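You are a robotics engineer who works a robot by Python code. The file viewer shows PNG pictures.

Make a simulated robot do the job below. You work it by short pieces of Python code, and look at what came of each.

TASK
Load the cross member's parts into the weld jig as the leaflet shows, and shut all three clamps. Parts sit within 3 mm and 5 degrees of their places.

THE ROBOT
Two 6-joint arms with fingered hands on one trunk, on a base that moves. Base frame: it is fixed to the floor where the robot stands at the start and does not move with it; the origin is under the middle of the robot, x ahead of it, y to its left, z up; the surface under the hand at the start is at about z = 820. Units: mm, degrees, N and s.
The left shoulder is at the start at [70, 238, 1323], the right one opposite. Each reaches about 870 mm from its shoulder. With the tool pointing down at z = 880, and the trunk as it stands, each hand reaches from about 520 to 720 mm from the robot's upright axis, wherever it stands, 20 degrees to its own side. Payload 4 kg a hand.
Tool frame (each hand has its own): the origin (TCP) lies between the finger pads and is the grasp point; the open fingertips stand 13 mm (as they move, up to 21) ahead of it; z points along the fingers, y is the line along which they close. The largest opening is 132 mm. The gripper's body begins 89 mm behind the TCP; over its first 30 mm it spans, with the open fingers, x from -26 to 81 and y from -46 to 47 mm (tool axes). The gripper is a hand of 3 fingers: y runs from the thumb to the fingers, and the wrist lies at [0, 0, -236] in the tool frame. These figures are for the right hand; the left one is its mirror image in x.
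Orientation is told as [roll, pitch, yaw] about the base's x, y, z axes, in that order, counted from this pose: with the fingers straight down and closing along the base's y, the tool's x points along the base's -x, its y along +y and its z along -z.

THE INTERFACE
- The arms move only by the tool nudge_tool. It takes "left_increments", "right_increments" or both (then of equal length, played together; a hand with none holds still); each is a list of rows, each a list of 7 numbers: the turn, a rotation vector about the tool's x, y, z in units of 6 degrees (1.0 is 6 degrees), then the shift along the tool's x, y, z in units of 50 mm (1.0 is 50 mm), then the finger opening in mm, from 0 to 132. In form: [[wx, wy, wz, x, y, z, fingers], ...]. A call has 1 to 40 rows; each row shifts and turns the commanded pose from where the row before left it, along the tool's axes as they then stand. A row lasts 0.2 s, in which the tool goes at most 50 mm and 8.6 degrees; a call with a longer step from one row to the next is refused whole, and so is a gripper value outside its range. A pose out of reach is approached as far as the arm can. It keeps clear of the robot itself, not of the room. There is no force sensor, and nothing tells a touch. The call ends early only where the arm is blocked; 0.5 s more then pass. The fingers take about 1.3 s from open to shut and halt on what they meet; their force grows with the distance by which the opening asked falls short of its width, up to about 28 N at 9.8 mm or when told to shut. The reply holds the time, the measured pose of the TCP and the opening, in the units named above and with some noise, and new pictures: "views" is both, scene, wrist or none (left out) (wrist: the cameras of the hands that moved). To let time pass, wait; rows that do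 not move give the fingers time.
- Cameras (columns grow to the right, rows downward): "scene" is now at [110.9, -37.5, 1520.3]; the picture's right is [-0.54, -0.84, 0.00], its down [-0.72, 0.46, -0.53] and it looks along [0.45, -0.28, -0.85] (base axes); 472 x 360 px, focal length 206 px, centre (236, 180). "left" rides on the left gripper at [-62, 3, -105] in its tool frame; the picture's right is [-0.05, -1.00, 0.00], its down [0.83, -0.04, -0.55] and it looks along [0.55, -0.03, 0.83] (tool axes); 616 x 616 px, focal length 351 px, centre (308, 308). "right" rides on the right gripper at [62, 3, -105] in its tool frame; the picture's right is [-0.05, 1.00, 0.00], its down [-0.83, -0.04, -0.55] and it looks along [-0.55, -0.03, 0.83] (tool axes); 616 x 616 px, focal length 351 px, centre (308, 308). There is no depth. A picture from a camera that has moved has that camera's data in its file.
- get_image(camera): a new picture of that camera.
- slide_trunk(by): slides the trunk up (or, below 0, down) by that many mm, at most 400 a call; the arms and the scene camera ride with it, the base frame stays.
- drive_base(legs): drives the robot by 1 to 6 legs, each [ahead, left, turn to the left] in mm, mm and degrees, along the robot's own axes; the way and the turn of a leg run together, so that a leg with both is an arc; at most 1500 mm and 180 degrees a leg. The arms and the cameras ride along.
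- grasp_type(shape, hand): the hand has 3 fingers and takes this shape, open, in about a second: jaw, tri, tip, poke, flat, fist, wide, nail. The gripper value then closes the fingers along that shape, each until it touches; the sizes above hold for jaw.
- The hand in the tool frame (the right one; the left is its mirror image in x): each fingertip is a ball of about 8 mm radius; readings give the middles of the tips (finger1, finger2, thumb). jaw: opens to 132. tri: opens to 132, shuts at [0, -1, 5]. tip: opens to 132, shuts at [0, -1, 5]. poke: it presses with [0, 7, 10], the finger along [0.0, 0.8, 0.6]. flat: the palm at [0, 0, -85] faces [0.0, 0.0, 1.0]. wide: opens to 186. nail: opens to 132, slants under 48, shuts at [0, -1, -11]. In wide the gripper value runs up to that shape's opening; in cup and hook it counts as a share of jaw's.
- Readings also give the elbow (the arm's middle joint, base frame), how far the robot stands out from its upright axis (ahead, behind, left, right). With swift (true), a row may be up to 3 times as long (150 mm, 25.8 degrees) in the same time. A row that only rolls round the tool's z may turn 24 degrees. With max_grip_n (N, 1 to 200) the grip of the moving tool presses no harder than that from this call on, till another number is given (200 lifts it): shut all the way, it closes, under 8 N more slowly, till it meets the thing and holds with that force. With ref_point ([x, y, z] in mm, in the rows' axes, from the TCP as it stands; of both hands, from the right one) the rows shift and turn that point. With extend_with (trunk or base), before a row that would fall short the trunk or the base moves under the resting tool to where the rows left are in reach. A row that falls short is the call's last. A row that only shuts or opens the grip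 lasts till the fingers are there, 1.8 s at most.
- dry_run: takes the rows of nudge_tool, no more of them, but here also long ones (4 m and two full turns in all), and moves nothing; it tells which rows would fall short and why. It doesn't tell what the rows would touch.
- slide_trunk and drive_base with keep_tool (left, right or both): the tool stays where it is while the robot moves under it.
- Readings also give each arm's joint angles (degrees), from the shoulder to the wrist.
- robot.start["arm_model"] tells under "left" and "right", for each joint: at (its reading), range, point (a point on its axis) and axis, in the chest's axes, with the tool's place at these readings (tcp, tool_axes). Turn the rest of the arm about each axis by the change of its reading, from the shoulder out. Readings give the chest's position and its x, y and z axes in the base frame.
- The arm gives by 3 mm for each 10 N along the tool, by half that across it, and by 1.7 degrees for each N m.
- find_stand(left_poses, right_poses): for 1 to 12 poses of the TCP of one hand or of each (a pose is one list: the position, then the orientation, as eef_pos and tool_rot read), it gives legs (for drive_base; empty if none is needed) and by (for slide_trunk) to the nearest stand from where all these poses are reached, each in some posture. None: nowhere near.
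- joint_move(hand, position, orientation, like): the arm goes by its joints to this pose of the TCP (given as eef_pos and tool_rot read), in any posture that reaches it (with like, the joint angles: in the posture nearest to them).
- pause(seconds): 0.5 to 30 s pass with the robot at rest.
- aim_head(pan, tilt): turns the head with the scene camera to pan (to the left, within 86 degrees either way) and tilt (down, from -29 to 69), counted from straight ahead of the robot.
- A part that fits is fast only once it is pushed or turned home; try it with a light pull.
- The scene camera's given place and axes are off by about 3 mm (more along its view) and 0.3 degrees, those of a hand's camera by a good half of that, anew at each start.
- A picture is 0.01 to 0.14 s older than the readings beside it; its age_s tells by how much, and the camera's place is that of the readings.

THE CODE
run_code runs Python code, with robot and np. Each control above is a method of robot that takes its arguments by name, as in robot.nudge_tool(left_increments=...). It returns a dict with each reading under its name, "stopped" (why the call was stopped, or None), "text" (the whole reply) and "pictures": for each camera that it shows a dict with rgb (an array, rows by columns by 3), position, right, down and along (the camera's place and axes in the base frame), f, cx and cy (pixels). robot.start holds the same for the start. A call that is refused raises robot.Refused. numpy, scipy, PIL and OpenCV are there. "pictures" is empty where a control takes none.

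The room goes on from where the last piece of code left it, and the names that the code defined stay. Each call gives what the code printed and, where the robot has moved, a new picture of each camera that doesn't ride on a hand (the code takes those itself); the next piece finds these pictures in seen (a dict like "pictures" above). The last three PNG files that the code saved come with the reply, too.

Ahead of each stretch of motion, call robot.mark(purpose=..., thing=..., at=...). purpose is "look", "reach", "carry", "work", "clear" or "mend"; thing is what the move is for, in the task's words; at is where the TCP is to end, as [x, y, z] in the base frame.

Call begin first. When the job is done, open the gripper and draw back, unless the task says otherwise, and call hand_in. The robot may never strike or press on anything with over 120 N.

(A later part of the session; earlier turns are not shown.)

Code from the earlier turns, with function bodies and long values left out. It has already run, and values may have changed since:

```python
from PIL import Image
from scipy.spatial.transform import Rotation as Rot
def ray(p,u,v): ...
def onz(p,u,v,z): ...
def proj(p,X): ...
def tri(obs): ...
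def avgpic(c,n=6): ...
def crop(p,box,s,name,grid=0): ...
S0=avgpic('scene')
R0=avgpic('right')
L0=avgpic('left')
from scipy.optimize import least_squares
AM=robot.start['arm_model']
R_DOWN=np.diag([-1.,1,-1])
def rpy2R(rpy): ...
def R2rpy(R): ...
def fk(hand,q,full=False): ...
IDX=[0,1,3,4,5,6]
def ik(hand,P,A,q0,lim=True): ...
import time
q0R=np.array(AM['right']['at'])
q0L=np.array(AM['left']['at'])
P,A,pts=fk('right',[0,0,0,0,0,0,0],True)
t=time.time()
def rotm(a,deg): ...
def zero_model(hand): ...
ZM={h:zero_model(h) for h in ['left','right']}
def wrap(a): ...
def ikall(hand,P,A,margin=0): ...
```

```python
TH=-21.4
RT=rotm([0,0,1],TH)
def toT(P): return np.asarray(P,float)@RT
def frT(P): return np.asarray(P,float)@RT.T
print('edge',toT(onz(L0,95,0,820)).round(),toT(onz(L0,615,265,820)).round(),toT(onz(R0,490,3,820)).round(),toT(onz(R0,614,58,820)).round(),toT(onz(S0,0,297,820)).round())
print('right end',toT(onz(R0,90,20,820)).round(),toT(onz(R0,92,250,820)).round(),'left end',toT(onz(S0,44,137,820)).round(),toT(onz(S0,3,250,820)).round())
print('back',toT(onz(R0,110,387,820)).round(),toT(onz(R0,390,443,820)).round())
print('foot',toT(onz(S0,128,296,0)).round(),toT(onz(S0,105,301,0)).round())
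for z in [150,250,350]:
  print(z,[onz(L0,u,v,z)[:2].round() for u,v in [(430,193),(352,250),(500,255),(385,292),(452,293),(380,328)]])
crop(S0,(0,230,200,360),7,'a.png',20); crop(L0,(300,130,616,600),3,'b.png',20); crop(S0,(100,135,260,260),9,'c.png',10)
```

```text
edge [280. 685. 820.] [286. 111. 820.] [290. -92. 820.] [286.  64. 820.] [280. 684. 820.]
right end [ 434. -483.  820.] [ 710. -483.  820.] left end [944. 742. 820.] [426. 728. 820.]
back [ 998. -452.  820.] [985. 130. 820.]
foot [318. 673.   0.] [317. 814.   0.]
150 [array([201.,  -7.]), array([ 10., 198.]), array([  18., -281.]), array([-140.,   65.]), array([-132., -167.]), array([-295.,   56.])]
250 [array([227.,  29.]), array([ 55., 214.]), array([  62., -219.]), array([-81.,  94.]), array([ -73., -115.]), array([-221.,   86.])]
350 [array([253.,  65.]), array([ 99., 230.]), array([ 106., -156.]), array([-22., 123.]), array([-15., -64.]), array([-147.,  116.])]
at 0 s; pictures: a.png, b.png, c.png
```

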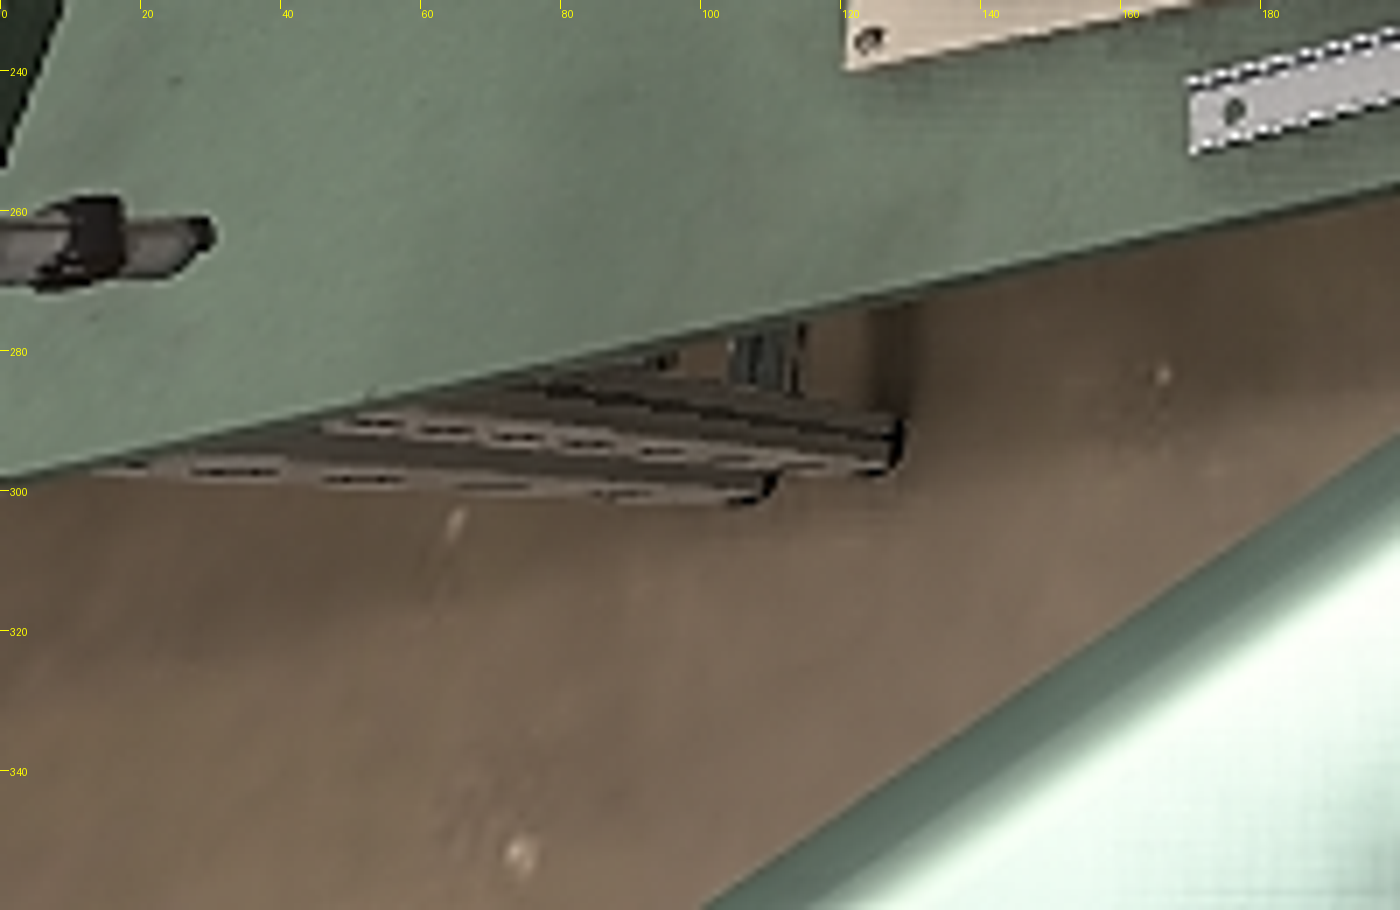

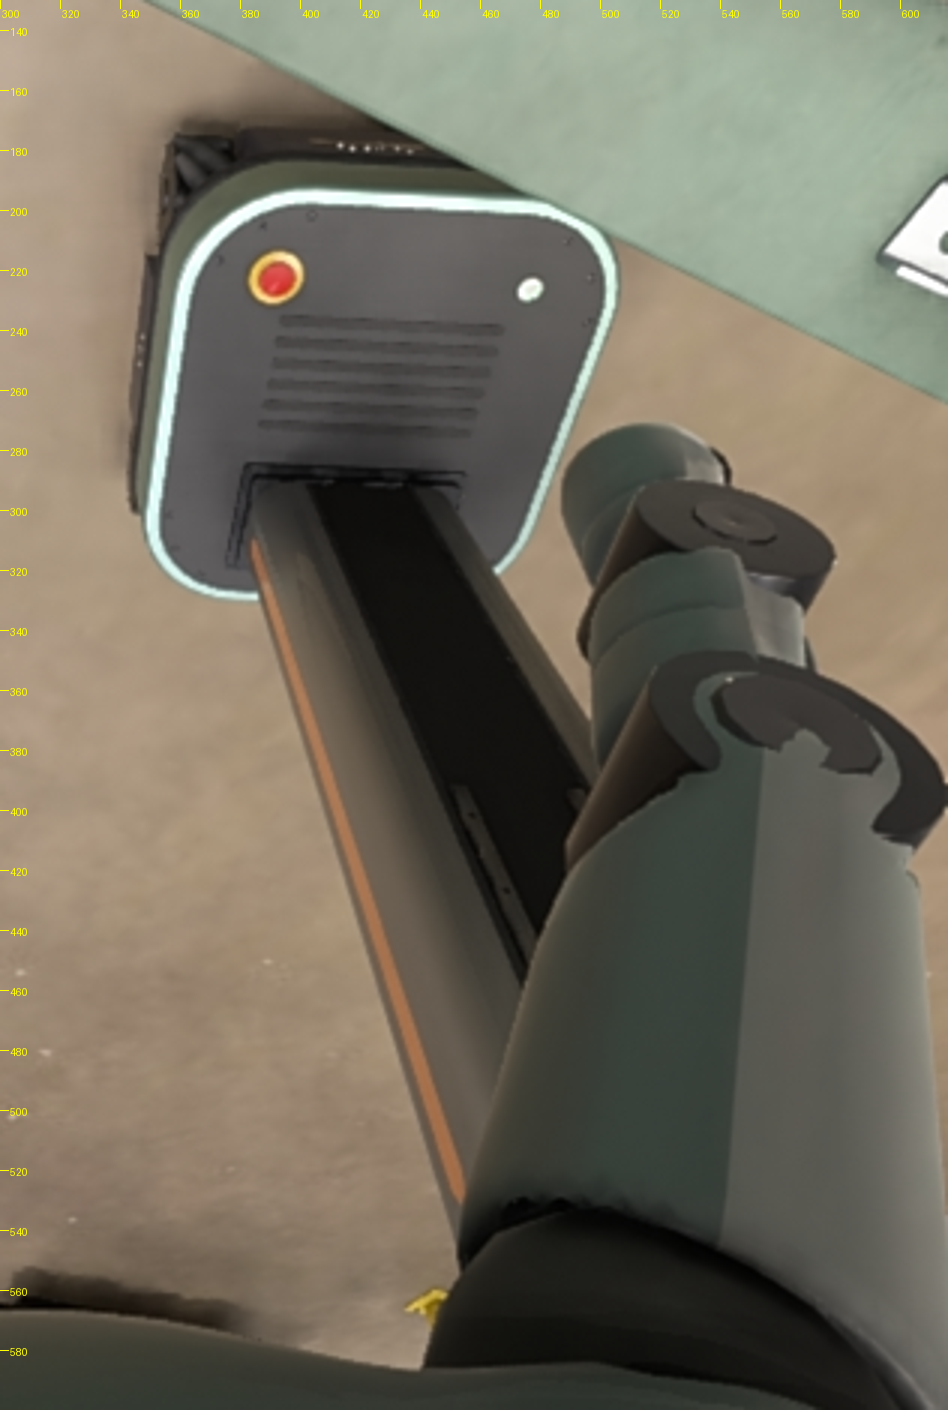

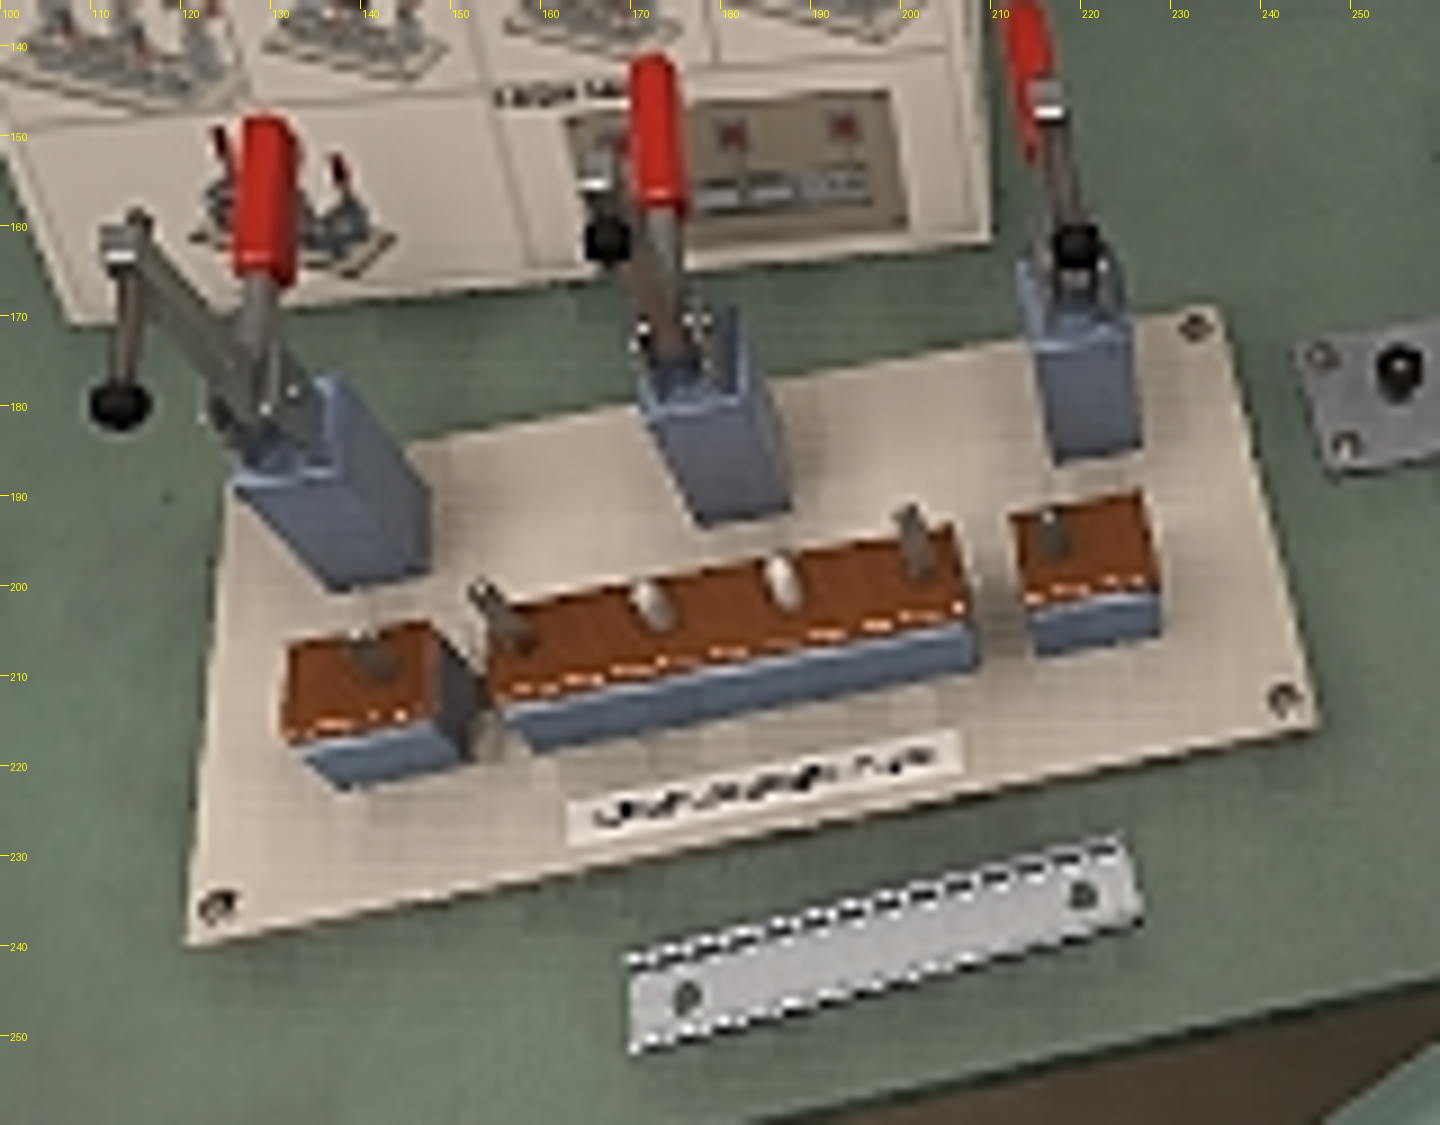

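```python
def RTyaw(yaw,pitch=0,roll=0): # orientation given in the bench frame
    return rpy2R([roll,pitch,yaw])
def rel(st,P,A):
    Rh=rotm([0,0,1],st[2]); return (np.asarray(P,float)-[st[0],st[1],1322+st[3]])@Rh, Rh.T@A
def posmargin(hand,st,P):
    # elbow-down, unflipped wrist, tool straight down (vectorised over stands)
    h=np.radians(st[:,2]); dx=P[0]-st[:,0]; dy=P[1]-st[:,1]
    x=dx*np.cos(h)+dy*np.sin(h)-68; y=-dx*np.sin(h)+dy*np.cos(h)
    y=(-y if hand=='right' else y)-237.5; z=P[2]+236-1322.5-st[:,3]
    d=np.sqrt(x*x+y*y+z*z); c=(d*d-321.9**2-316.9**2)/(2*321.9*316.9)
    q4=np.degrees(np.arccos(np.clip(c,-1,1)))+10.78; a=np.radians(q4)
    fx=-30*np.cos(a)+315.5*np.sin(a); fz=-30*np.sin(a)-315.5*np.cos(a)
    wx=30+fx; wz=-320.5+fz; s=y/(-wz); q2=np.arcsin(np.clip(s,-1,1))
    q1=np.arctan2(x,-z)-np.arctan2(wx,-wz*np.cos(q2))
    ux=np.sin(a); uz=-np.cos(a)*np.cos(q2); dzf=ux*np.sin(q1)+uz*np.cos(q1)
    q6=np.degrees(np.arccos(-dzf))
    m=np.minimum.reduce([np.degrees(q2)+23,(75-np.degrees(q2)),144-q4,(q4-25),115-q6,np.degrees(q1)+66])
    return np.where((abs(c)>1)|(abs(s)>1),-99,m)
PT=dict(long=(845,-278,830),small=(686,-273,835),n1=(549,-151,835),n2=(549,-205,835),b1=(557,-259,845),b2=(558,-315,845),cap=(335,90,830),a1=(455,-400,845),a2=(745,-395,845),jL=(475,290,890),jR=(475,-35,890),jM=(475,126,880),cL=(620,290,980),cR=(620,-35,980))
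G=np.array(np.meshgrid(np.arange(-150,281,20),np.arange(-500,560,20),np.arange(-80,91,5),np.arange(-60,171,20),indexing='ij')).reshape(4,-1).T.astype(float)
def clear(st):
    h=np.radians(st[:,2]); ok=np.ones(len(st),bool)
    for L in [(338,-443),(338,695),(338,-550),(600,-443)]:
        dx=L[0]-st[:,0]; dy=L[1]-st[:,1]; x=abs(dx*np.cos(h)+dy*np.sin(h)); y=abs(-dx*np.sin(h)+dy*np.cos(h))
        ok&=np.hypot(np.maximum(x-235,0),np.maximum(y-235,0))>70
    for cx,cy in [(-70,110),(-70,-110),(-225,110),(-225,-110)]:
        ok&=st[:,0]+cx*np.cos(h)-cy*np.sin(h)<240
    return ok
G=G[clear(G)]; print(len(G))
MG={h:{k:np.minimum(posmargin(h,G,np.array(P,float)),posmargin(h,G,np.array(P,float)+[0,0,0 if k[0]=='c' and k!='cap' else 60])) for k,P in PT.items()} for h in ['left','right']}
def best(h,keys,n=3):
    m=np.min([MG[h][k] for k in keys],0); i=np.argsort(-m)[:n]
    print(h,keys if len(keys)<8 else set(PT)-set(keys),[(G[j].tolist(),round(m[j],1)) for j in i])
for h in ['right','left']:
    best(h,list(PT)); best(h,[k for k in PT if k not in['long']]); best(h,[k for k in PT if k not in['cap']]);best(h,[k for k in PT if k not in['cap','cL','cR']]);best(h,[k for k in PT if k not in['long','cap','cL','cR']])
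    best(h,['long','jM']); best(h,['long','small','jM']); best(h,['long','small','n1','n2','b1','b2','jM'])
```

```text
324588
right set() [([130.0, -160.0, 60.0, 160.0], np.float64(-18.8)), ([150.0, -140.0, 55.0, 160.0], np.float64(-19.1)), ([150.0, -120.0, 55.0, 160.0], np.float64(-20.1))]
right {'long'} [([130.0, -140.0, 55.0, 160.0], np.float64(-18.3)), ([130.0, -160.0, 60.0, 160.0], np.float64(-18.8)), ([130.0, -120.0, 50.0, 160.0], np.float64(-19.0))]
right {'cap'} [([170.0, -80.0, 40.0, 160.0], np.float64(-15.6)), ([150.0, -100.0, 45.0, 160.0], np.float64(-16.5)), ([170.0, -100.0, 45.0, 160.0], np.float64(-16.6))]
right {'cL', 'cap', 'cR'} [([170.0, -80.0, 40.0, 160.0], np.float64(-15.6)), ([150.0, -100.0, 45.0, 160.0], np.float64(-16.5)), ([170.0, -100.0, 45.0, 160.0], np.float64(-16.6))]
right {'cL', 'cap', 'long', 'cR'} [([130.0, -60.0, 35.0, 160.0], np.float64(-13.0)), ([130.0, -80.0, 40.0, 160.0], np.float64(-15.2)), ([150.0, -60.0, 35.0, 160.0], np.float64(-15.3))]
right ['long', 'jM'] [([110.0, -200.0, 65.0, 120.0], np.float64(11.0)), ([130.0, -160.0, 65.0, 140.0], np.float64(10.7)), ([90.0, -240.0, 65.0, 100.0], np.float64(10.2))]
right ['long', 'small', 'jM'] [([90.0, -260.0, 60.0, 100.0], np.float64(6.6)), ([50.0, -300.0, 55.0, 0.0], np.float64(6.4)), ([50.0, -320.0, 55.0, -20.0], np.float64(5.8))]
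right ['long', 'small', 'n1', 'n2', 'b1', 'b2', 'jM'] [([130.0, -200.0, 55.0, 140.0], np.float64(1.0)), ([70.0, -280.0, 50.0, 40.0], np.float64(-0.0)), ([150.0, -160.0, 55.0, 160.0], np.float64(-0.3))]
left set() [([50.0, 0.0, -40.0, 0.0], np.float64(-99.0)), ([50.0, 0.0, -35.0, -60.0], np.float64(-99.0)), ([50.0, 0.0, -40.0, 160.0], np.float64(-99.0))]
left {'long'} [([50.0, 0.0, -40.0, 0.0], np.float64(-99.0)), ([50.0, 0.0, -35.0, -60.0], np.float64(-99.0)), ([50.0, 0.0, -40.0, 160.0], np.float64(-99.0))]
left {'cap'} [([50.0, 0.0, -40.0, 0.0], np.float64(-99.0)), ([50.0, 0.0, -35.0, -60.0], np.float64(-99.0)), ([50.0, 0.0, -40.0, 160.0], np.float64(-99.0))]
left {'cL', 'cap', 'cR'} [([150.0, -120.0, -75.0, 160.0], np.float64(-31.6)), ([150.0, -100.0, -75.0, 160.0], np.float64(-32.1)), ([150.0, -140.0, -75.0, 160.0], np.float64(-32.1))]
left {'cL', 'cap', 'long', 'cR'} [([150.0, -120.0, -75.0, 160.0], np.float64(-31.6)), ([130.0, -80.0, -80.0, 160.0], np.float64(-31.6)), ([130.0, -100.0, -80.0, 160.0], np.float64(-31.8))]
left ['long', 'jM'] [([190.0, -120.0, -55.0, 160.0], np.float64(-25.2)), ([270.0, -80.0, -15.0, -60.0], np.float64(-25.8)), ([250.0, -40.0, -25.0, -60.0], np.float64(-27.2))]
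left ['long', 'small', 'jM'] [([190.0, -120.0, -55.0, 160.0], np.float64(-25.2)), ([250.0, -40.0, -25.0, -60.0], np.float64(-27.2)), ([230.0, 0.0, -35.0, -60.0], np.float64(-27.8))]
left ['long', 'small', 'n1', 'n2', 'b1', 'b2', 'jM'] [([190.0, -120.0, -55.0, 160.0], np.float64(-25.2)), ([190.0, -140.0, -55.0, 160.0], np.float64(-27.9)), ([210.0, -100.0, -45.0, 120.0], np.float64(-27.9))]
at 0 s; pictures: none, as the robot has not moved
```

```python
seq=[['jM'],['long'],['jM'],['small'],['jM'],['n1'],['jM'],['n2'],['jM'],['b1'],['jM'],['b2'],['jM'],['cap'],['jM'],['a1'],['jL'],['a2'],['jR'],['cR'],['cL']]
from scipy.spatial.distance import cdist
for t in [40,80,120,160]:
  for mm in [8,12]:
    sel=G[:,3]==t; Gs=G[sel]; W=np.array([1,1,5.])
    prevP=np.array([[0,0,21.4]]); cost=np.zeros(1); back=[]; sets=[]; ok=True
    for g in seq:
        m=np.min([MG['right'][k][sel] for k in g],0); C=Gs[(m>=mm)&(Gs[:,2]>=-20)&(Gs[:,2]<=50)][:,:3]
        if not len(C): ok=False; print(t,mm,'none',g); break
        D=cdist(prevP*W,C*W); D=D+(D>0)*60+cost[:,None]; back.append(D.argmin(0)); cost=D.min(0); prevP=C; sets.append(C)
    if not ok: continue
    i=cost.argmin(); path=[]
    for C,b in zip(sets[::-1],back[::-1]): path.append(C[i]); i=b[i]
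    print(t,mm,round(cost.min()),[(g[0],*map(int,p)) for g,p in zip(seq,path[::-1])])
```

```text
40 8 1286 [('jM', -70, -100, 35), ('long', 70, -140, 50), ('jM', -70, -120, 40), ('small', -70, -120, 40), ('jM', -130, -100, 40), ('n1', -130, -100, 40), ('jM', -130, -100, 40), ('n2', -130, -100, 40), ('jM', -130, -100, 40), ('b1', -130, -100, 40), ('jM', -130, -100, 40), ('b2', -130, -100, 40), ('jM', -130, -100, 40), ('cap', -130, -100, 40), ('jM', -130, -100, 40), ('a1', -130, -120, 30), ('jL', -50, -80, 45), ('a2', 10, -80, 40), ('jR', 10, -60, 50), ('cR', 10, -60, 50), ('cL', 10, -60, 50)]
40 12 1570 [('jM', -90, -140, 40), ('long', 90, -180, 45), ('jM', -70, -220, 45), ('small', -70, -220, 45), ('jM', -70, -220, 45), ('n1', -70, -220, 45), ('jM', -70, -220, 45), ('n2', -70, -220, 45), ('jM', -70, -220, 45), ('b1', -70, -220, 45), ('jM', -70, -220, 45), ('b2', -70, -220, 45), ('jM', -70, -220, 45), ('cap', -150, -220, 50), ('jM', -130, -200, 50), ('a1', -110, -220, 35), ('jL', -50, -100, 50), ('a2', 10, -100, 40), ('jR', 10, -60, 50), ('cR', 10, -60, 50), ('cL', 10, -60, 50)]
80 8 1167 [('jM', -30, -40, 35), ('long', 110, -60, 45), ('jM', -30, -60, 35), ('small', -30, -60, 35), ('jM', -30, -60, 35), ('n1', -30, -60, 35), ('jM', -30, -60, 35), ('n2', -30, -60, 35), ('jM', -30, -60, 35), ('b1', -30, -60, 35), ('jM', -30, -60, 35), ('b2', -30, -60, 35), ('jM', -150, -20, 30), ('cap', -150, -20, 30), ('jM', -150, -20, 30), ('a1', -150, -20, 30), ('jL', -30, -60, 45), ('a2', 30, -80, 45), ('jR', 30, -80, 50), ('cR', 30, -80, 50), ('cL', 30, -80, 50)]
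80 12 1385 [('jM', -70, -60, 35), ('long', 110, -100, 45), ('jM', -50, -140, 45), ('small', -50, -140, 45), ('jM', -130, -140, 45), ('n1', -130, -140, 45), ('jM', -130, -140, 45), ('n2', -130, -140, 45), ('jM', -130, -140, 45), ('b1', -130, -140, 45), ('jM', -130, -140, 45), ('b2', -130, -140, 45), ('jM', -130, -140, 45), ('cap', -130, -140, 45), ('jM', -130, -140, 45), ('a1', -130, -160, 35), ('jL', -30, -80, 50), ('a2', 50, -80, 40), ('jR', 30, -60, 50), ('cR', 30, -60, 50), ('cL', 30, -60, 50)]
120 8 1095 [('jM', 70, -40, 45), ('long', 130, -80, 50), ('jM', -10, -80, 40), ('small', -10, -80, 40), ('jM', -10, -80, 40), ('n1', -10, -80, 40), ('jM', -10, -80, 40), ('n2', -10, -80, 40), ('jM', -10, -80, 40), ('b1', -10, -80, 40), ('jM', -10, -80, 40), ('b2', -10, -80, 40), ('jM', -110, 20, 30), ('cap', -110, 20, 30), ('jM', -110, 20, 30), ('a1', -110, 20, 30), ('jL', -50, 0, 40), ('a2', 70, -60, 45), ('jR', 70, -60, 45), ('cR', 70, -60, 45), ('cL', 70, -60, 45)]
120 12 1309 [('jM', -10, 0, 35), ('long', 150, -40, 45), ('jM', -10, -60, 40), ('small', -10, -60, 40), ('jM', -90, -20, 40), ('n1', -90, -20, 40), ('jM', -90, -20, 40), ('n2', -90, -20, 40), ('jM', -90, -20, 40), ('b1', -90, -20, 40), ('jM', -90, -20, 40), ('b2', -90, -20, 40), ('jM', -90, -20, 40), ('cap', -90, -20, 40), ('jM', -110, -40, 30), ('a1', -110, -40, 30), ('jL', -50, -20, 45), ('a2', 90, -60, 40), ('jR', 90, -40, 45), ('cR', 90, -40, 45), ('cL', 90, -40, 45)]
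160 8 1070 [('jM', 30, 0, 35), ('long', 190, -20, 40), ('jM', 50, 40, 35), ('small', 50, 40, 35), ('jM', -50, 60, 30), ('n1', -50, 60, 30), ('jM', -50, 60, 30), ('n2', -50, 60, 30), ('jM', -50, 60, 30), ('b1', -50, 60, 30), ('jM', -50, 60, 30), ('b2', -50, 60, 30), ('jM', -50, 60, 30), ('cap', -50, 60, 30), ('jM', -50, 60, 30), ('a1', -50, 60, 30), ('jL', -10, 40, 40), ('a2', 110, -40, 45), ('jR', 110, -40, 45), ('cR', 110, -40, 45), ('cL', 110, -40, 45)]
160 12 1267 [('jM', 70, -20, 45), ('long', 170, -80, 50), ('jM', 10, -100, 45), ('small', 10, -100, 45), ('jM', 10, -100, 45), ('n1', 10, -100, 45), ('jM', 10, -100, 45), ('n2', 10, -100, 45), ('jM', 10, -100, 45), ('b1', 10, -100, 45), ('jM', 10, -100, 45), ('b2', 10, -100, 45), ('jM', -110, -20, 35), ('cap', -110, -20, 35), ('jM', -110, -20, 35), ('a1', -110, -20, 35), ('jL', 10, -40, 50), ('a2', 110, -60, 45), ('jR', 110, -60, 45), ('cR', 110, -60, 45), ('cL', 110, -60, 50)]
at 0 s; pictures: none, as the robot has not moved
```

```python
LOG=[]
def rd(r):
    global last
    last=r; LOG.append({k:v for k,v in r.items() if k!='pictures'})
    return r
def pose(r,h='right'): return np.array(r[h+'_eef_pos'],float), rpy2R(r[h+'_tool_rot'])
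def show(r=None):
    r=r or last; P,A=pose(r); b=r['robot x, y, heading']
    print('t',r['clock'],'stopped',r['stopped'],'| T pos',toT(P).round(1),'rpyT',R2rpy(RT.T@A).round(1),'w',r['right_width'],'q',r['right_joint angles'],'| base',toT([b[0],b[1],0])[:2].round(),round(b[2]-TH,1),'chest z',r['chest position'][2])
def leg_to(X,Y,H):
    b=last['robot x, y, heading']; d=frT([X,Y,0])-[b[0],b[1],0]; th=H+TH-b[2]
    v=d@rotm([0,0,1],b[2]+th/2); k=1 if abs(th)<.1 else np.radians(th/2)/np.sin(np.radians(th/2))
    return [float(v[0]*k),float(v[1]*k),float(th)]
last=robot.start
robot.mark(purpose='look',thing='leaflet',at=frT([650,200,1060]).tolist())
rd(robot.slide_trunk(by=90)); show()
l=leg_to(125,-85,48); print(l)
rd(robot.drive_base(legs=[l])); show(); print(last['text'])
S1=avgpic('scene',4); R1=avgpic('right',4)
Image.fromarray(R1['rgb']).resize((1232,1232),Image.BICUBIC).save('a.png')
```

```text
t 1.6 stopped None | T pos [ 464.3 -229.5 1277.8] rpyT [-0.1  0.1 21.6] w 131.7 q [22.0, 87.0, 0.0, 129.0, -77.9, 108.9, 131.5] | base [-0. -0.] 21.7 chest z 1412.0
[55.14599941501861, -142.2776494062656, 26.3]
t 3.9 stopped None | T pos [ 644.1  -85.9 1277.9] rpyT [ 0.   0.  47.7] w 131.7 q [22.2, 86.7, 0.0, 128.9, -78.1, 109.1, 131.6] | base [129. -86.] 47.7 chest z 1411.5
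clock: 3.9
left_eef_pos: [294.1, 379.6, 1170.6]
left_tool_rot: [0.2, 0.2, 26.2]
left_width: 132.1
left_shape: jaw
left_fingertips: [[-11.4, 73.8, 5.0], [11.5, 74.2, 4.5], [0.0, -74.4, 4.1]]
left_joint angles: [-23.3, 136.4, 0.0, 121.9, -60.8, 46.6, -59.8]
left_elbow: [52.4, 371.7, 1614.1]
right_eef_pos: [568.4, -315.0, 1277.9]
right_tool_rot: [0.0, 0.0, 26.3]
right_width: 131.7
right_shape: jaw
right_fingertips: [[11.5, 73.7, 5.1], [-11.9, 73.5, 4.3], [-0.4, -75.4, 4.3]]
right_joint angles: [22.2, 86.7, 0.0, 128.9, -78.1, 109.1, 131.6]
right_elbow: [425.1, -578.8, 1406.0]
trunk travel left (down, up): [-858.0, 82.0]
robot x, y, heading: [88.5, -127.2, 26.3]
stands out: [500.0, 271.0, 535.0, 629.0]
chest position: [88.1, -123.7, 1411.5]
chest axes: [[0.8966, 0.4428, -0.0025], [-0.4428, 0.8966, 0.0012], [0.0027, 0.0, 1.0]]
head pan, tilt: [-32.5, 58.0]
at 4 s; pictures: scene, a.png
```

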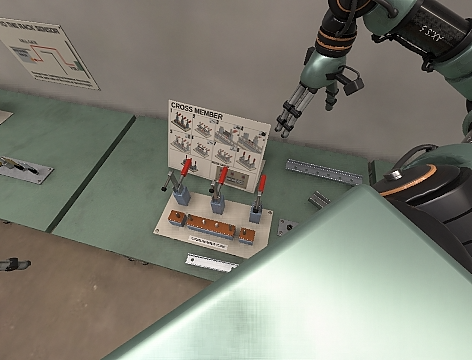

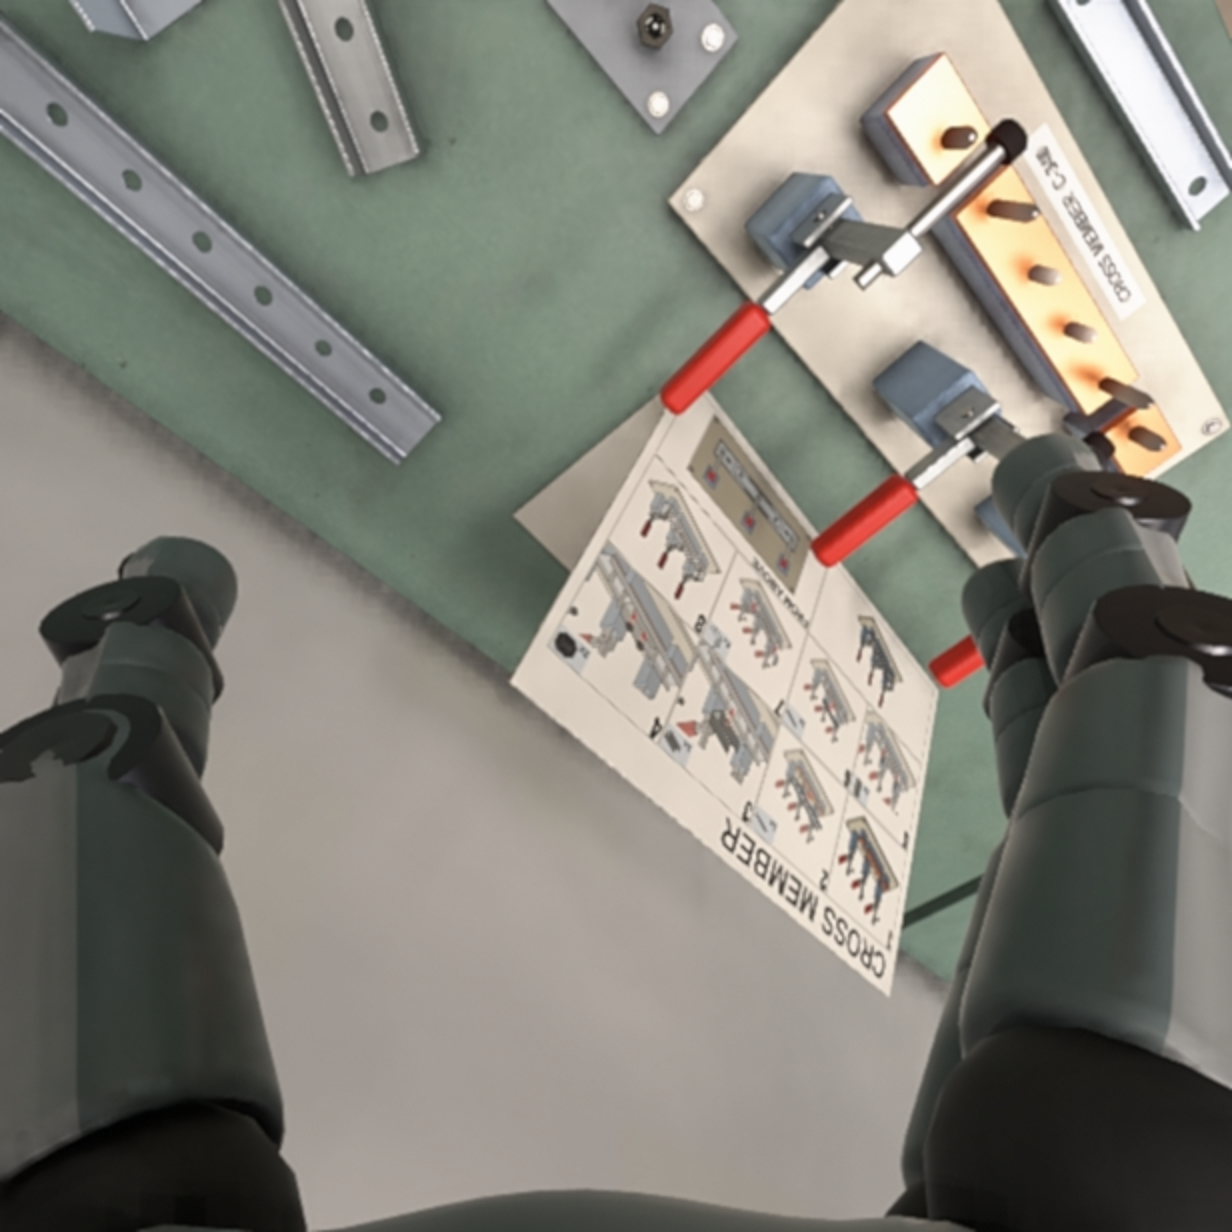

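```python
def T3(name,obs):
    X,res=tri(obs); print(name,toT(X).round(1),[r.tolist() for r in res]); return toT(X)
T3('padR',[(R1,503.5,70),(S0,219.5,162)])
T3('armtipR',[(R1,450,126),(S0,216.5,147)])
T3('handleR',[(R1,337,201),(S0,213.5,136),(R0,414,373)])
T3('handleR base',[(R1,380,157),(R0,441,331)])
T3('pivotR',[(R1,409.5,108),(R0,454.7,290.7)])
T3('handleM',[(R1,412,277),(S0,172.5,142)])
T3('handleL',[(R1,470,337),(S0,129,149)])
T3('pin1 tip',[(R1,486,69),(R0,514,217.5),(S0,216.5,192)])
T3('pin2 tip',[(R1,519,106),(S0,201,191.5)])
T3('pin5 tip',[(R1,576,202),(S0,153.5,200)])
T3('pin6 tip',[(R1,581,222),(S0,139.5,205.5)])
T3('screw BR',[(R1,347,99.5),(R0,386.3,262.3),(S0,232.6,171.3)])
T3('screw FL',[(R1,605.5,213.5),(L0,554,63),(S0,124,235.7)])
T3('nut1',[(R1,327.5,13.5),(R0,344,219.4)])
T3('l6',[(R1,189,197.7),(R0,283.5,370.5)])
T3('l1',[(R1,29,57),(R0,142,333.3)])
T3('s2',[(R1,189.7,60.7),(R0,248.7,288)])
T3('cap hole R',[(R1,541.5,-1),(R0,543,101),(S0,220.3,234.4)])
T3('leaf TR',[(R1,255.5,341),(R0,396,528),(S0,200.5,83.5)])
T3('leaf TL',[(R1,445,498),(S0,77,92)])
T3('leaf BR',[(R1,353,196),(R0,411,313),(S0,210,162)])
crop(R1,(360,10,616,260),5,'a.png',20)
crop(S1,(145,155,290,275),9,'b.png',10)
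```

```text
padR [ 485.7  -17.8 1033. ] [[-0.0, -0.1], [-0.0, -0.0]]
armtipR [ 540.2  -16.3 1038.7] [[-0.4, -1.1], [-0.3, -0.1]]
handleR [667.3 -17.2 959.7] [[-1.0, -0.4], [-0.3, -0.7], [1.0, -2.0]]
handleR base [599.3 -18.  958.9] [[-0.2, -0.1], [0.2, -0.0]]
pivotR [546.2 -32.4 957.1] [[0.9, 0.1], [-0.9, 0.1]]
handleM [664.6 132.9 958.8] [[-0.2, -0.5], [-0.2, -0.1]]
handleL [665.  287.  953.9] [[-0.1, -0.1], [-0.0, -0.0]]
pin1 tip [458.3   6.9 911.6] [[0.5, -0.2], [-1.0, -2.6], [-0.6, -0.7]]
pin2 tip [456.1  55.9 932. ] [[-0.4, -1.5], [-0.5, -0.1]]
pin5 tip [455.3 207.7 931.7] [[-0.5, -1.7], [-0.7, -0.3]]
pin6 tip [455.3 258.  910.3] [[-0.3, -0.7], [-0.3, -0.1]]
screw BR [584.4 -72.  831.3] [[0.2, 0.5], [-0.3, -1.9], [-0.2, -0.6]]
screw FL [396.  333.3 835.1] [[1.7, -2.1], [-2.5, -1.2], [0.1, -1.1]]
nut1 [ 542.6 -155.6  845.5] [[0.1, 0.0], [-0.1, 0.0]]
l6 [ 850.5 -149.7  820.7] [[-0.3, -0.1], [0.3, -0.1]]
l1 [ 844.3 -402.2  820.2] [[-0.6, -0.3], [0.4, -0.1]]
s2 [ 699.8 -250.6  820.1] [[-0.0, -0.0], [0.1, -0.0]]
cap hole R [343.4  18.8 813.2] [[0.7, -1.3], [-1.2, -1.3], [-0.8, -0.4]]
leaf TR [ 8.1250e+02 -8.0000e-01  1.0818e+03] [[0.3, -1.9], [-0.2, -2.5], [-0.5, -1.3]]
leaf TL [ 846.7  422.8 1079.5] [[-0.4, -2.4], [-0.8, -0.9]]
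leaf BR [663.8  20.5 814.7] [[-5.3, -7.5], [3.3, 0.3], [-2.2, -0.7]]
at 4 s; pictures: a.png, b.png
```

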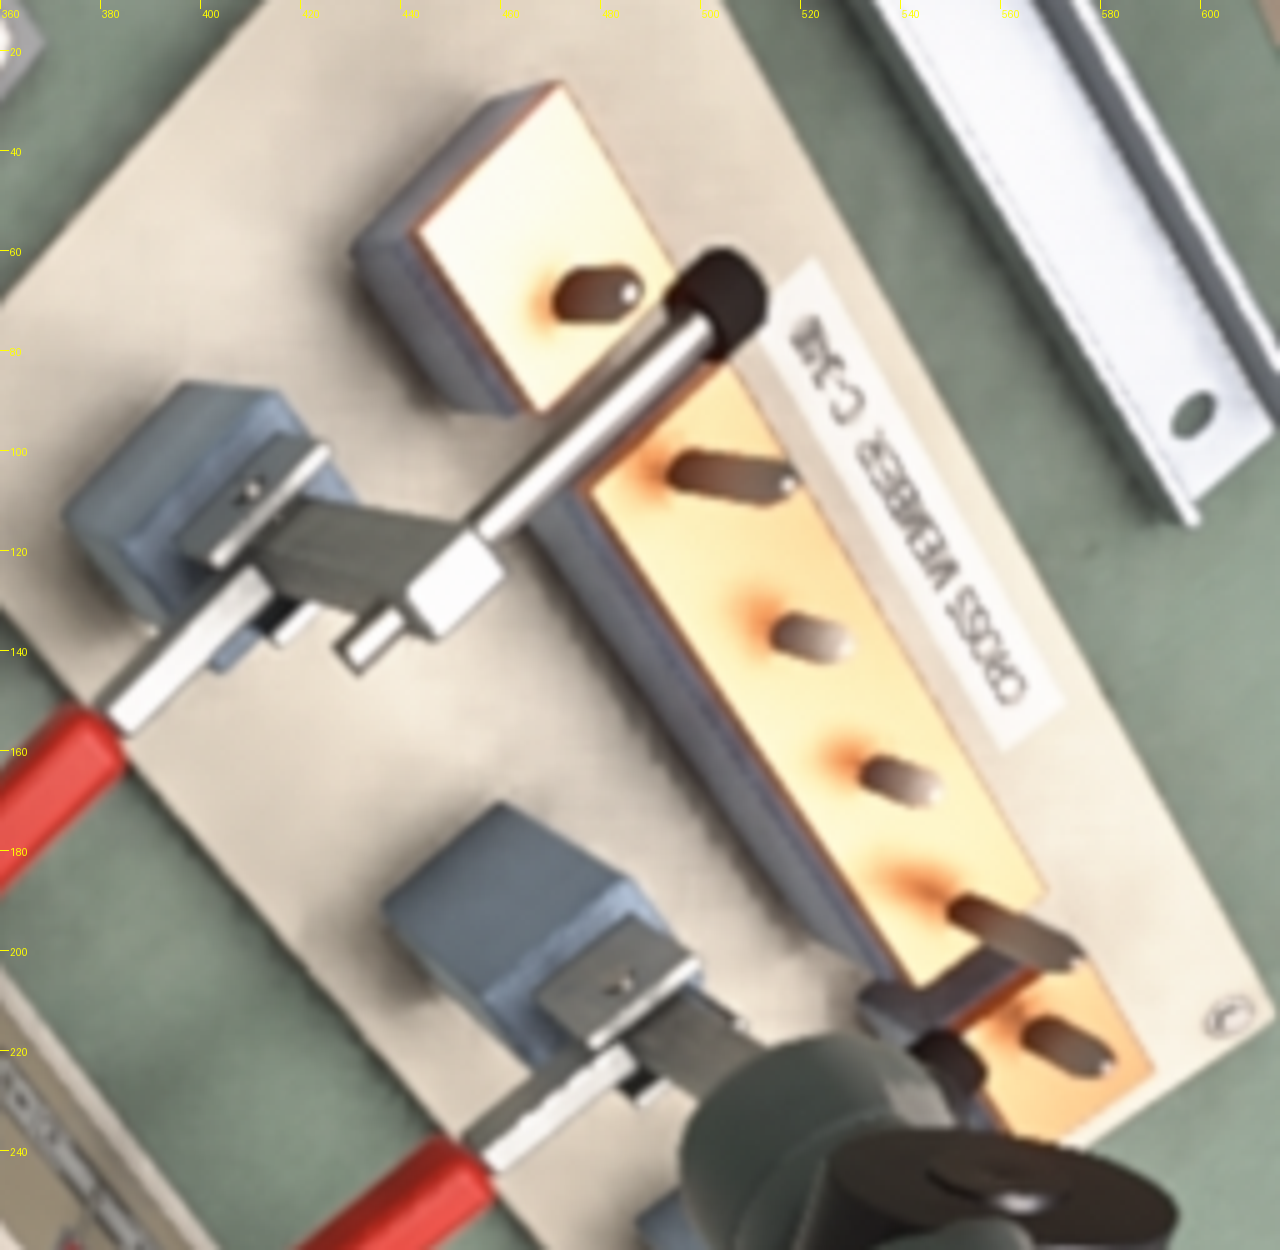

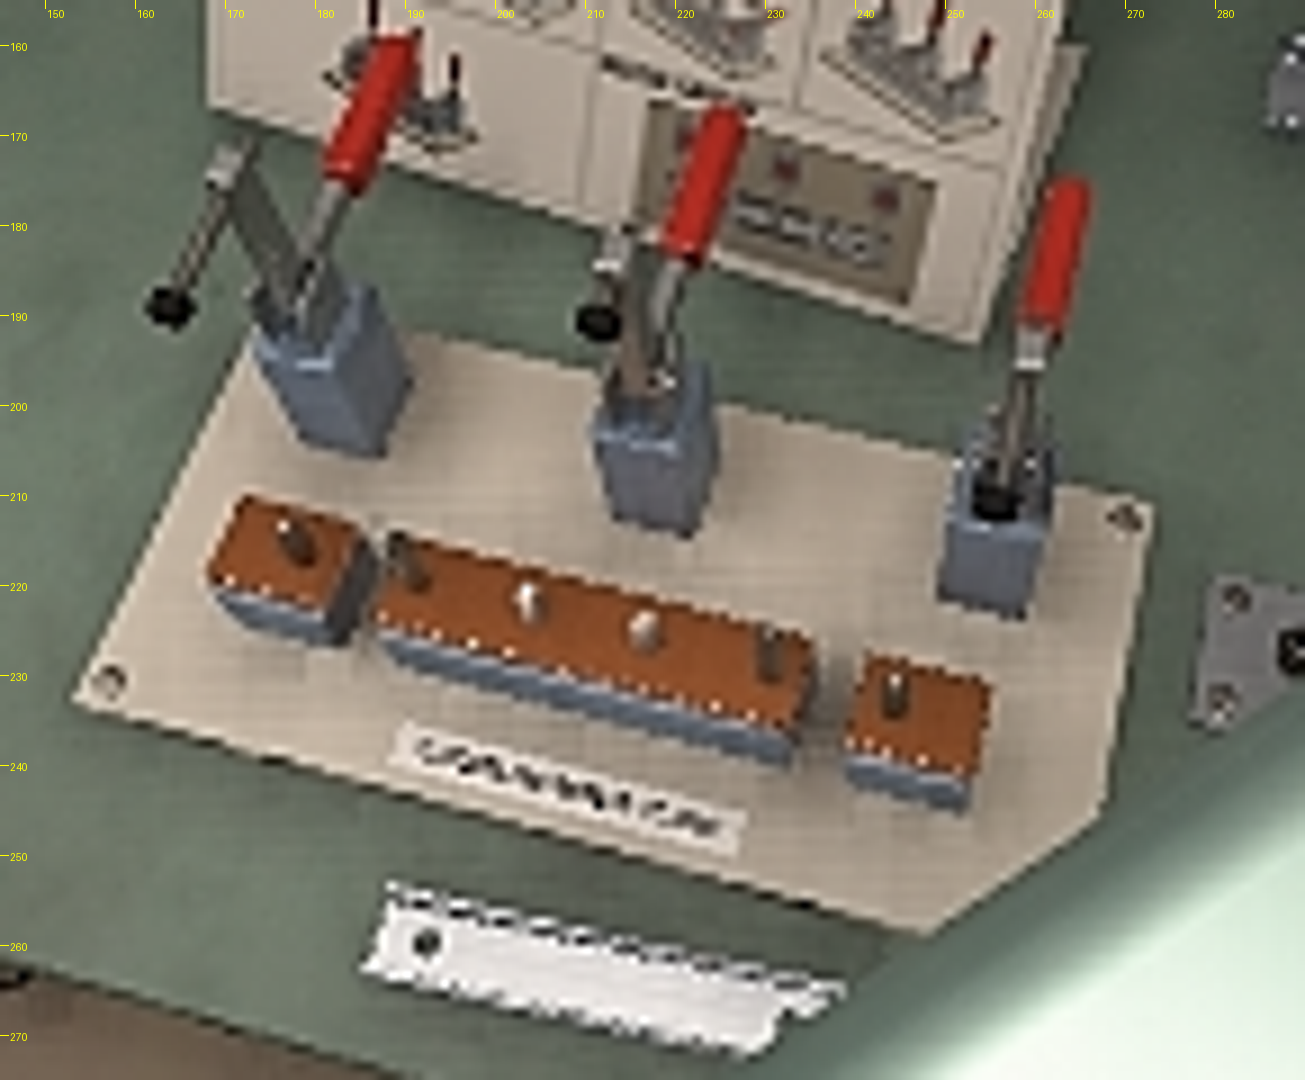

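```python
T3('padM',[(R1,550,224),(S0,167.3,161.5),(S1,211.5,190.5)])
T3('padL',[(S0,113.3,180),(S1,163.7,189)])
T3('padR',[(R1,503.5,70),(S0,219.5,162),(S1,255.6,210.3)])
T3('blk corner',[(R1,472,26.5),(R0,481,182.3),(S0,228.5,199.5)])
T3('blk corner',[(R1,443,56.5),(R0,463,214.5),(S0,226.5,189.5)])
def chest(r=None):
    r=r or last
    C=np.array(r['chest axes'],float).T; u,s,vt=np.linalg.svd(C); return np.array(r['chest position'],float),u@vt
def ikT(P,A,st=None,hand='right'):
    if st is None:
        c,C=chest(); return ikall(hand,(frT(P)-c)@C,C.T@RT@A)
    return ikall(hand,*rel(st,P,A))
CAM=np.array([62,3,-105.])
for cam,yaw,pit in [((570,190,1120),15,-28),((570,220,1120),15,-28),((580,130,1115),10,-28),((590,250,1115),15,-28),((480,150,1260),20,-15),((500,120,1260),20,-10),((470,120,1260),25,-20)]:
    A=RTyaw(yaw,pit); P=np.array(cam)-A@CAM
    print(cam,P.round(),[(q.round().tolist(),round(m)) for q,m in ikT(P,A)])
for yaw in [90,-90]:
    print(yaw,[(q.round().tolist(),round(m)) for q,m in ikT([847,-276,830],RTyaw(yaw))],[(q.round().tolist(),round(m)) for q,m in ikT([456,132,890],RTyaw(yaw),[-30,-80,42,90])])
```

```text
padM [ 516.4  132.5 1035.2] [[-0.7, -2.9], [-0.0, -0.3], [-0.7, -0.5]]
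padL [ 483.2  283.1 1029.4] [[0.3, -0.0], [-0.2, -0.1]]
padR [ 485.9  -18.6 1033.5] [[-0.5, -0.7], [0.3, -0.2], [-0.5, 0.0]]
blk corner [439.6 -30.3 877. ] [[-0.3, 0.4], [0.1, -2.6], [-0.4, -0.6]]
blk corner [478.7 -30.4 879.5] [[-0.3, 0.5], [0.1, -2.3], [-0.3, -0.6]]
(570, 190, 1120) [ 671.  214. 1056.] [([21.0, -18.0, 0.0, 99.0, -33.0, -94.0, -64.0], 5), ([21.0, -18.0, 0.0, 99.0, 147.0, 94.0, 116.0], 5)]
(570, 220, 1120) [ 671.  244. 1056.] [([25.0, -20.0, 0.0, 92.0, -35.0, -92.0, -62.0], 3), ([25.0, -20.0, 0.0, 92.0, 145.0, 92.0, 118.0], 3)]
(580, 130, 1115) [ 683.  145. 1051.] [([14.0, -11.0, 0.0, 109.0, -28.0, -98.0, -62.0], 12), ([14.0, -11.0, 0.0, 109.0, 152.0, 98.0, 118.0], 12)]
(590, 250, 1115) [ 691.  274. 1051.] [([31.0, -18.0, 0.0, 82.0, -32.0, -89.0, -58.0], 5), ([31.0, -18.0, 0.0, 82.0, 148.0, 89.0, 122.0], 5)]
(480, 150, 1260) [ 563.  177. 1175.] []
(500, 120, 1260) [ 576.  144. 1167.] []
(470, 120, 1260) [ 557.  157. 1183.] []
90 [([8.0, 48.0, 0.0, 44.0, 53.0, -67.0, -168.0], 4), ([8.0, 48.0, 0.0, 44.0, -127.0, 67.0, 12.0], 37)] [([17.0, -10.0, 0.0, 80.0, -10.0, -97.0, -136.0], 13)]
-90 [([8.0, 48.0, 0.0, 44.0, 53.0, -67.0, 12.0], 42), ([8.0, 48.0, 0.0, 44.0, -127.0, 67.0, -168.0], 4)] [([17.0, -10.0, 0.0, 80.0, -10.0, -97.0, 44.0], 13)]
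at 4 s; pictures: none, as the robot has not moved
```

```python
c,C=chest()
qa=np.array(last['right_joint angles'])
for P,yaw,pit in [((690,110,1130),15,-35),((690,110,1150),15,-35),((670,60,1150),25,-30),((690,130,1120),12,-32)]:
    so=[(q,m) for q,m in ikT(P,RTyaw(yaw,pit)) if q[5]<0]
    print(P,[(q.round().tolist(),round(m)) for q,m in so])
    if so:
        print([toT(c+C@fk('right',qa+(so[0][0]-qa)*s)[0]).round().tolist() for s in np.linspace(0,1,9)])
print(robot.dry_run(right_increments=[[0,0,0,0,0,0.2,132]]))
```

```text
(690, 110, 1130) [([14.0, -8.0, 0.0, 124.0, -27.0, -105.0, -72.0], 10)]
[[641.0, -87.0, 1278.0], [586.0, 52.0, 1293.0], [553.0, 145.0, 1383.0], [580.0, 173.0, 1491.0], [666.0, 152.0, 1550.0], [768.0, 113.0, 1519.0], [828.0, 89.0, 1403.0], [804.0, 91.0, 1251.0], [691.0, 110.0, 1131.0]]
(690, 110, 1150) [([17.0, -8.0, 0.0, 125.0, -28.0, -108.0, -74.0], 7)]
[[641.0, -87.0, 1278.0], [586.0, 54.0, 1296.0], [553.0, 146.0, 1390.0], [580.0, 172.0, 1502.0], [665.0, 146.0, 1565.0], [768.0, 104.0, 1535.0], [828.0, 81.0, 1419.0], [804.0, 87.0, 1269.0], [691.0, 110.0, 1151.0]]
(670, 60, 1150) []
(690, 130, 1120) [([17.0, -11.0, 0.0, 118.0, -30.0, -105.0, -69.0], 10)]
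[[641.0, -87.0, 1278.0], [591.0, 54.0, 1296.0], [566.0, 148.0, 1388.0], [600.0, 177.0, 1495.0], [690.0, 154.0, 1550.0], [791.0, 116.0, 1513.0], [847.0, 96.0, 1391.0], [813.0, 105.0, 1238.0], [691.0, 130.0, 1121.0]]
{'stopped': None, 'text': 'every row is in reach\nright fingertips at the last pose, as now bent (base frame): [[521.0, -254.0, 1264.0], [543.0, -244.0, 1264.0], [598.0, -383.0, 1265.0]]', 'every row is in reach': '', 'right fingertips at the last pose, as now bent (base frame)': [[521.0, -254.0, 1264.0], [543.0, -244.0, 1264.0], [598.0, -383.0, 1265.0]], 'pictures': {}}
at 4 s; pictures: scene
```

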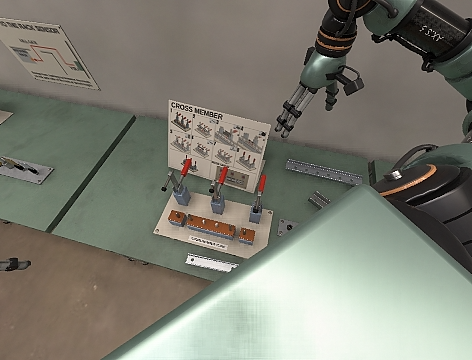

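```python
def jmove(P,A,like=None):
    kw=dict(hand='right',position=frT(P).tolist(),orientation=R2rpy(RT@A).tolist())
    if like is not None: kw['like']=[float(x) for x in like]
    return rd(robot.joint_move(**kw))
P=(690,115,1125);A=RTyaw(14,-34)
so=[q for q,m in ikT(P,A) if q[5]<0]
robot.mark(purpose='look',thing='leaflet',at=frT(P).tolist())
try:
    jmove(P,A,so[0]); show(); print(last['text'][:200])
    R2=avgpic('right',5)
    Image.fromarray(R2['rgb'][::-1,::-1]).resize((1540,1540),Image.BICUBIC).save('a.png')
except robot.Refused as e: print('refused',e)
```

```text
t 10.8 stopped None | T pos [ 690.9  115.8 1123.6] rpyT [  0.1 -34.1  14.1] w 131.8 q [14.3, -8.6, 0.0, 122.5, -27.1, -104.6, -70.9] | base [129. -86.] 47.7 chest z 1412.8
clock: 10.8
left_eef_pos: [293.5, 381.8, 1169.6]
left_tool_rot: [0.1, 0.1, 26.2]
left_width: 132.1
left_shape: jaw
left_fingertips: [[-11.4, 73.8, 5.0], [11.5, 74.2, 4.5], [0.0, -74.4, 4.1]]
left_join
at 11 s; pictures: scene, a.png
```

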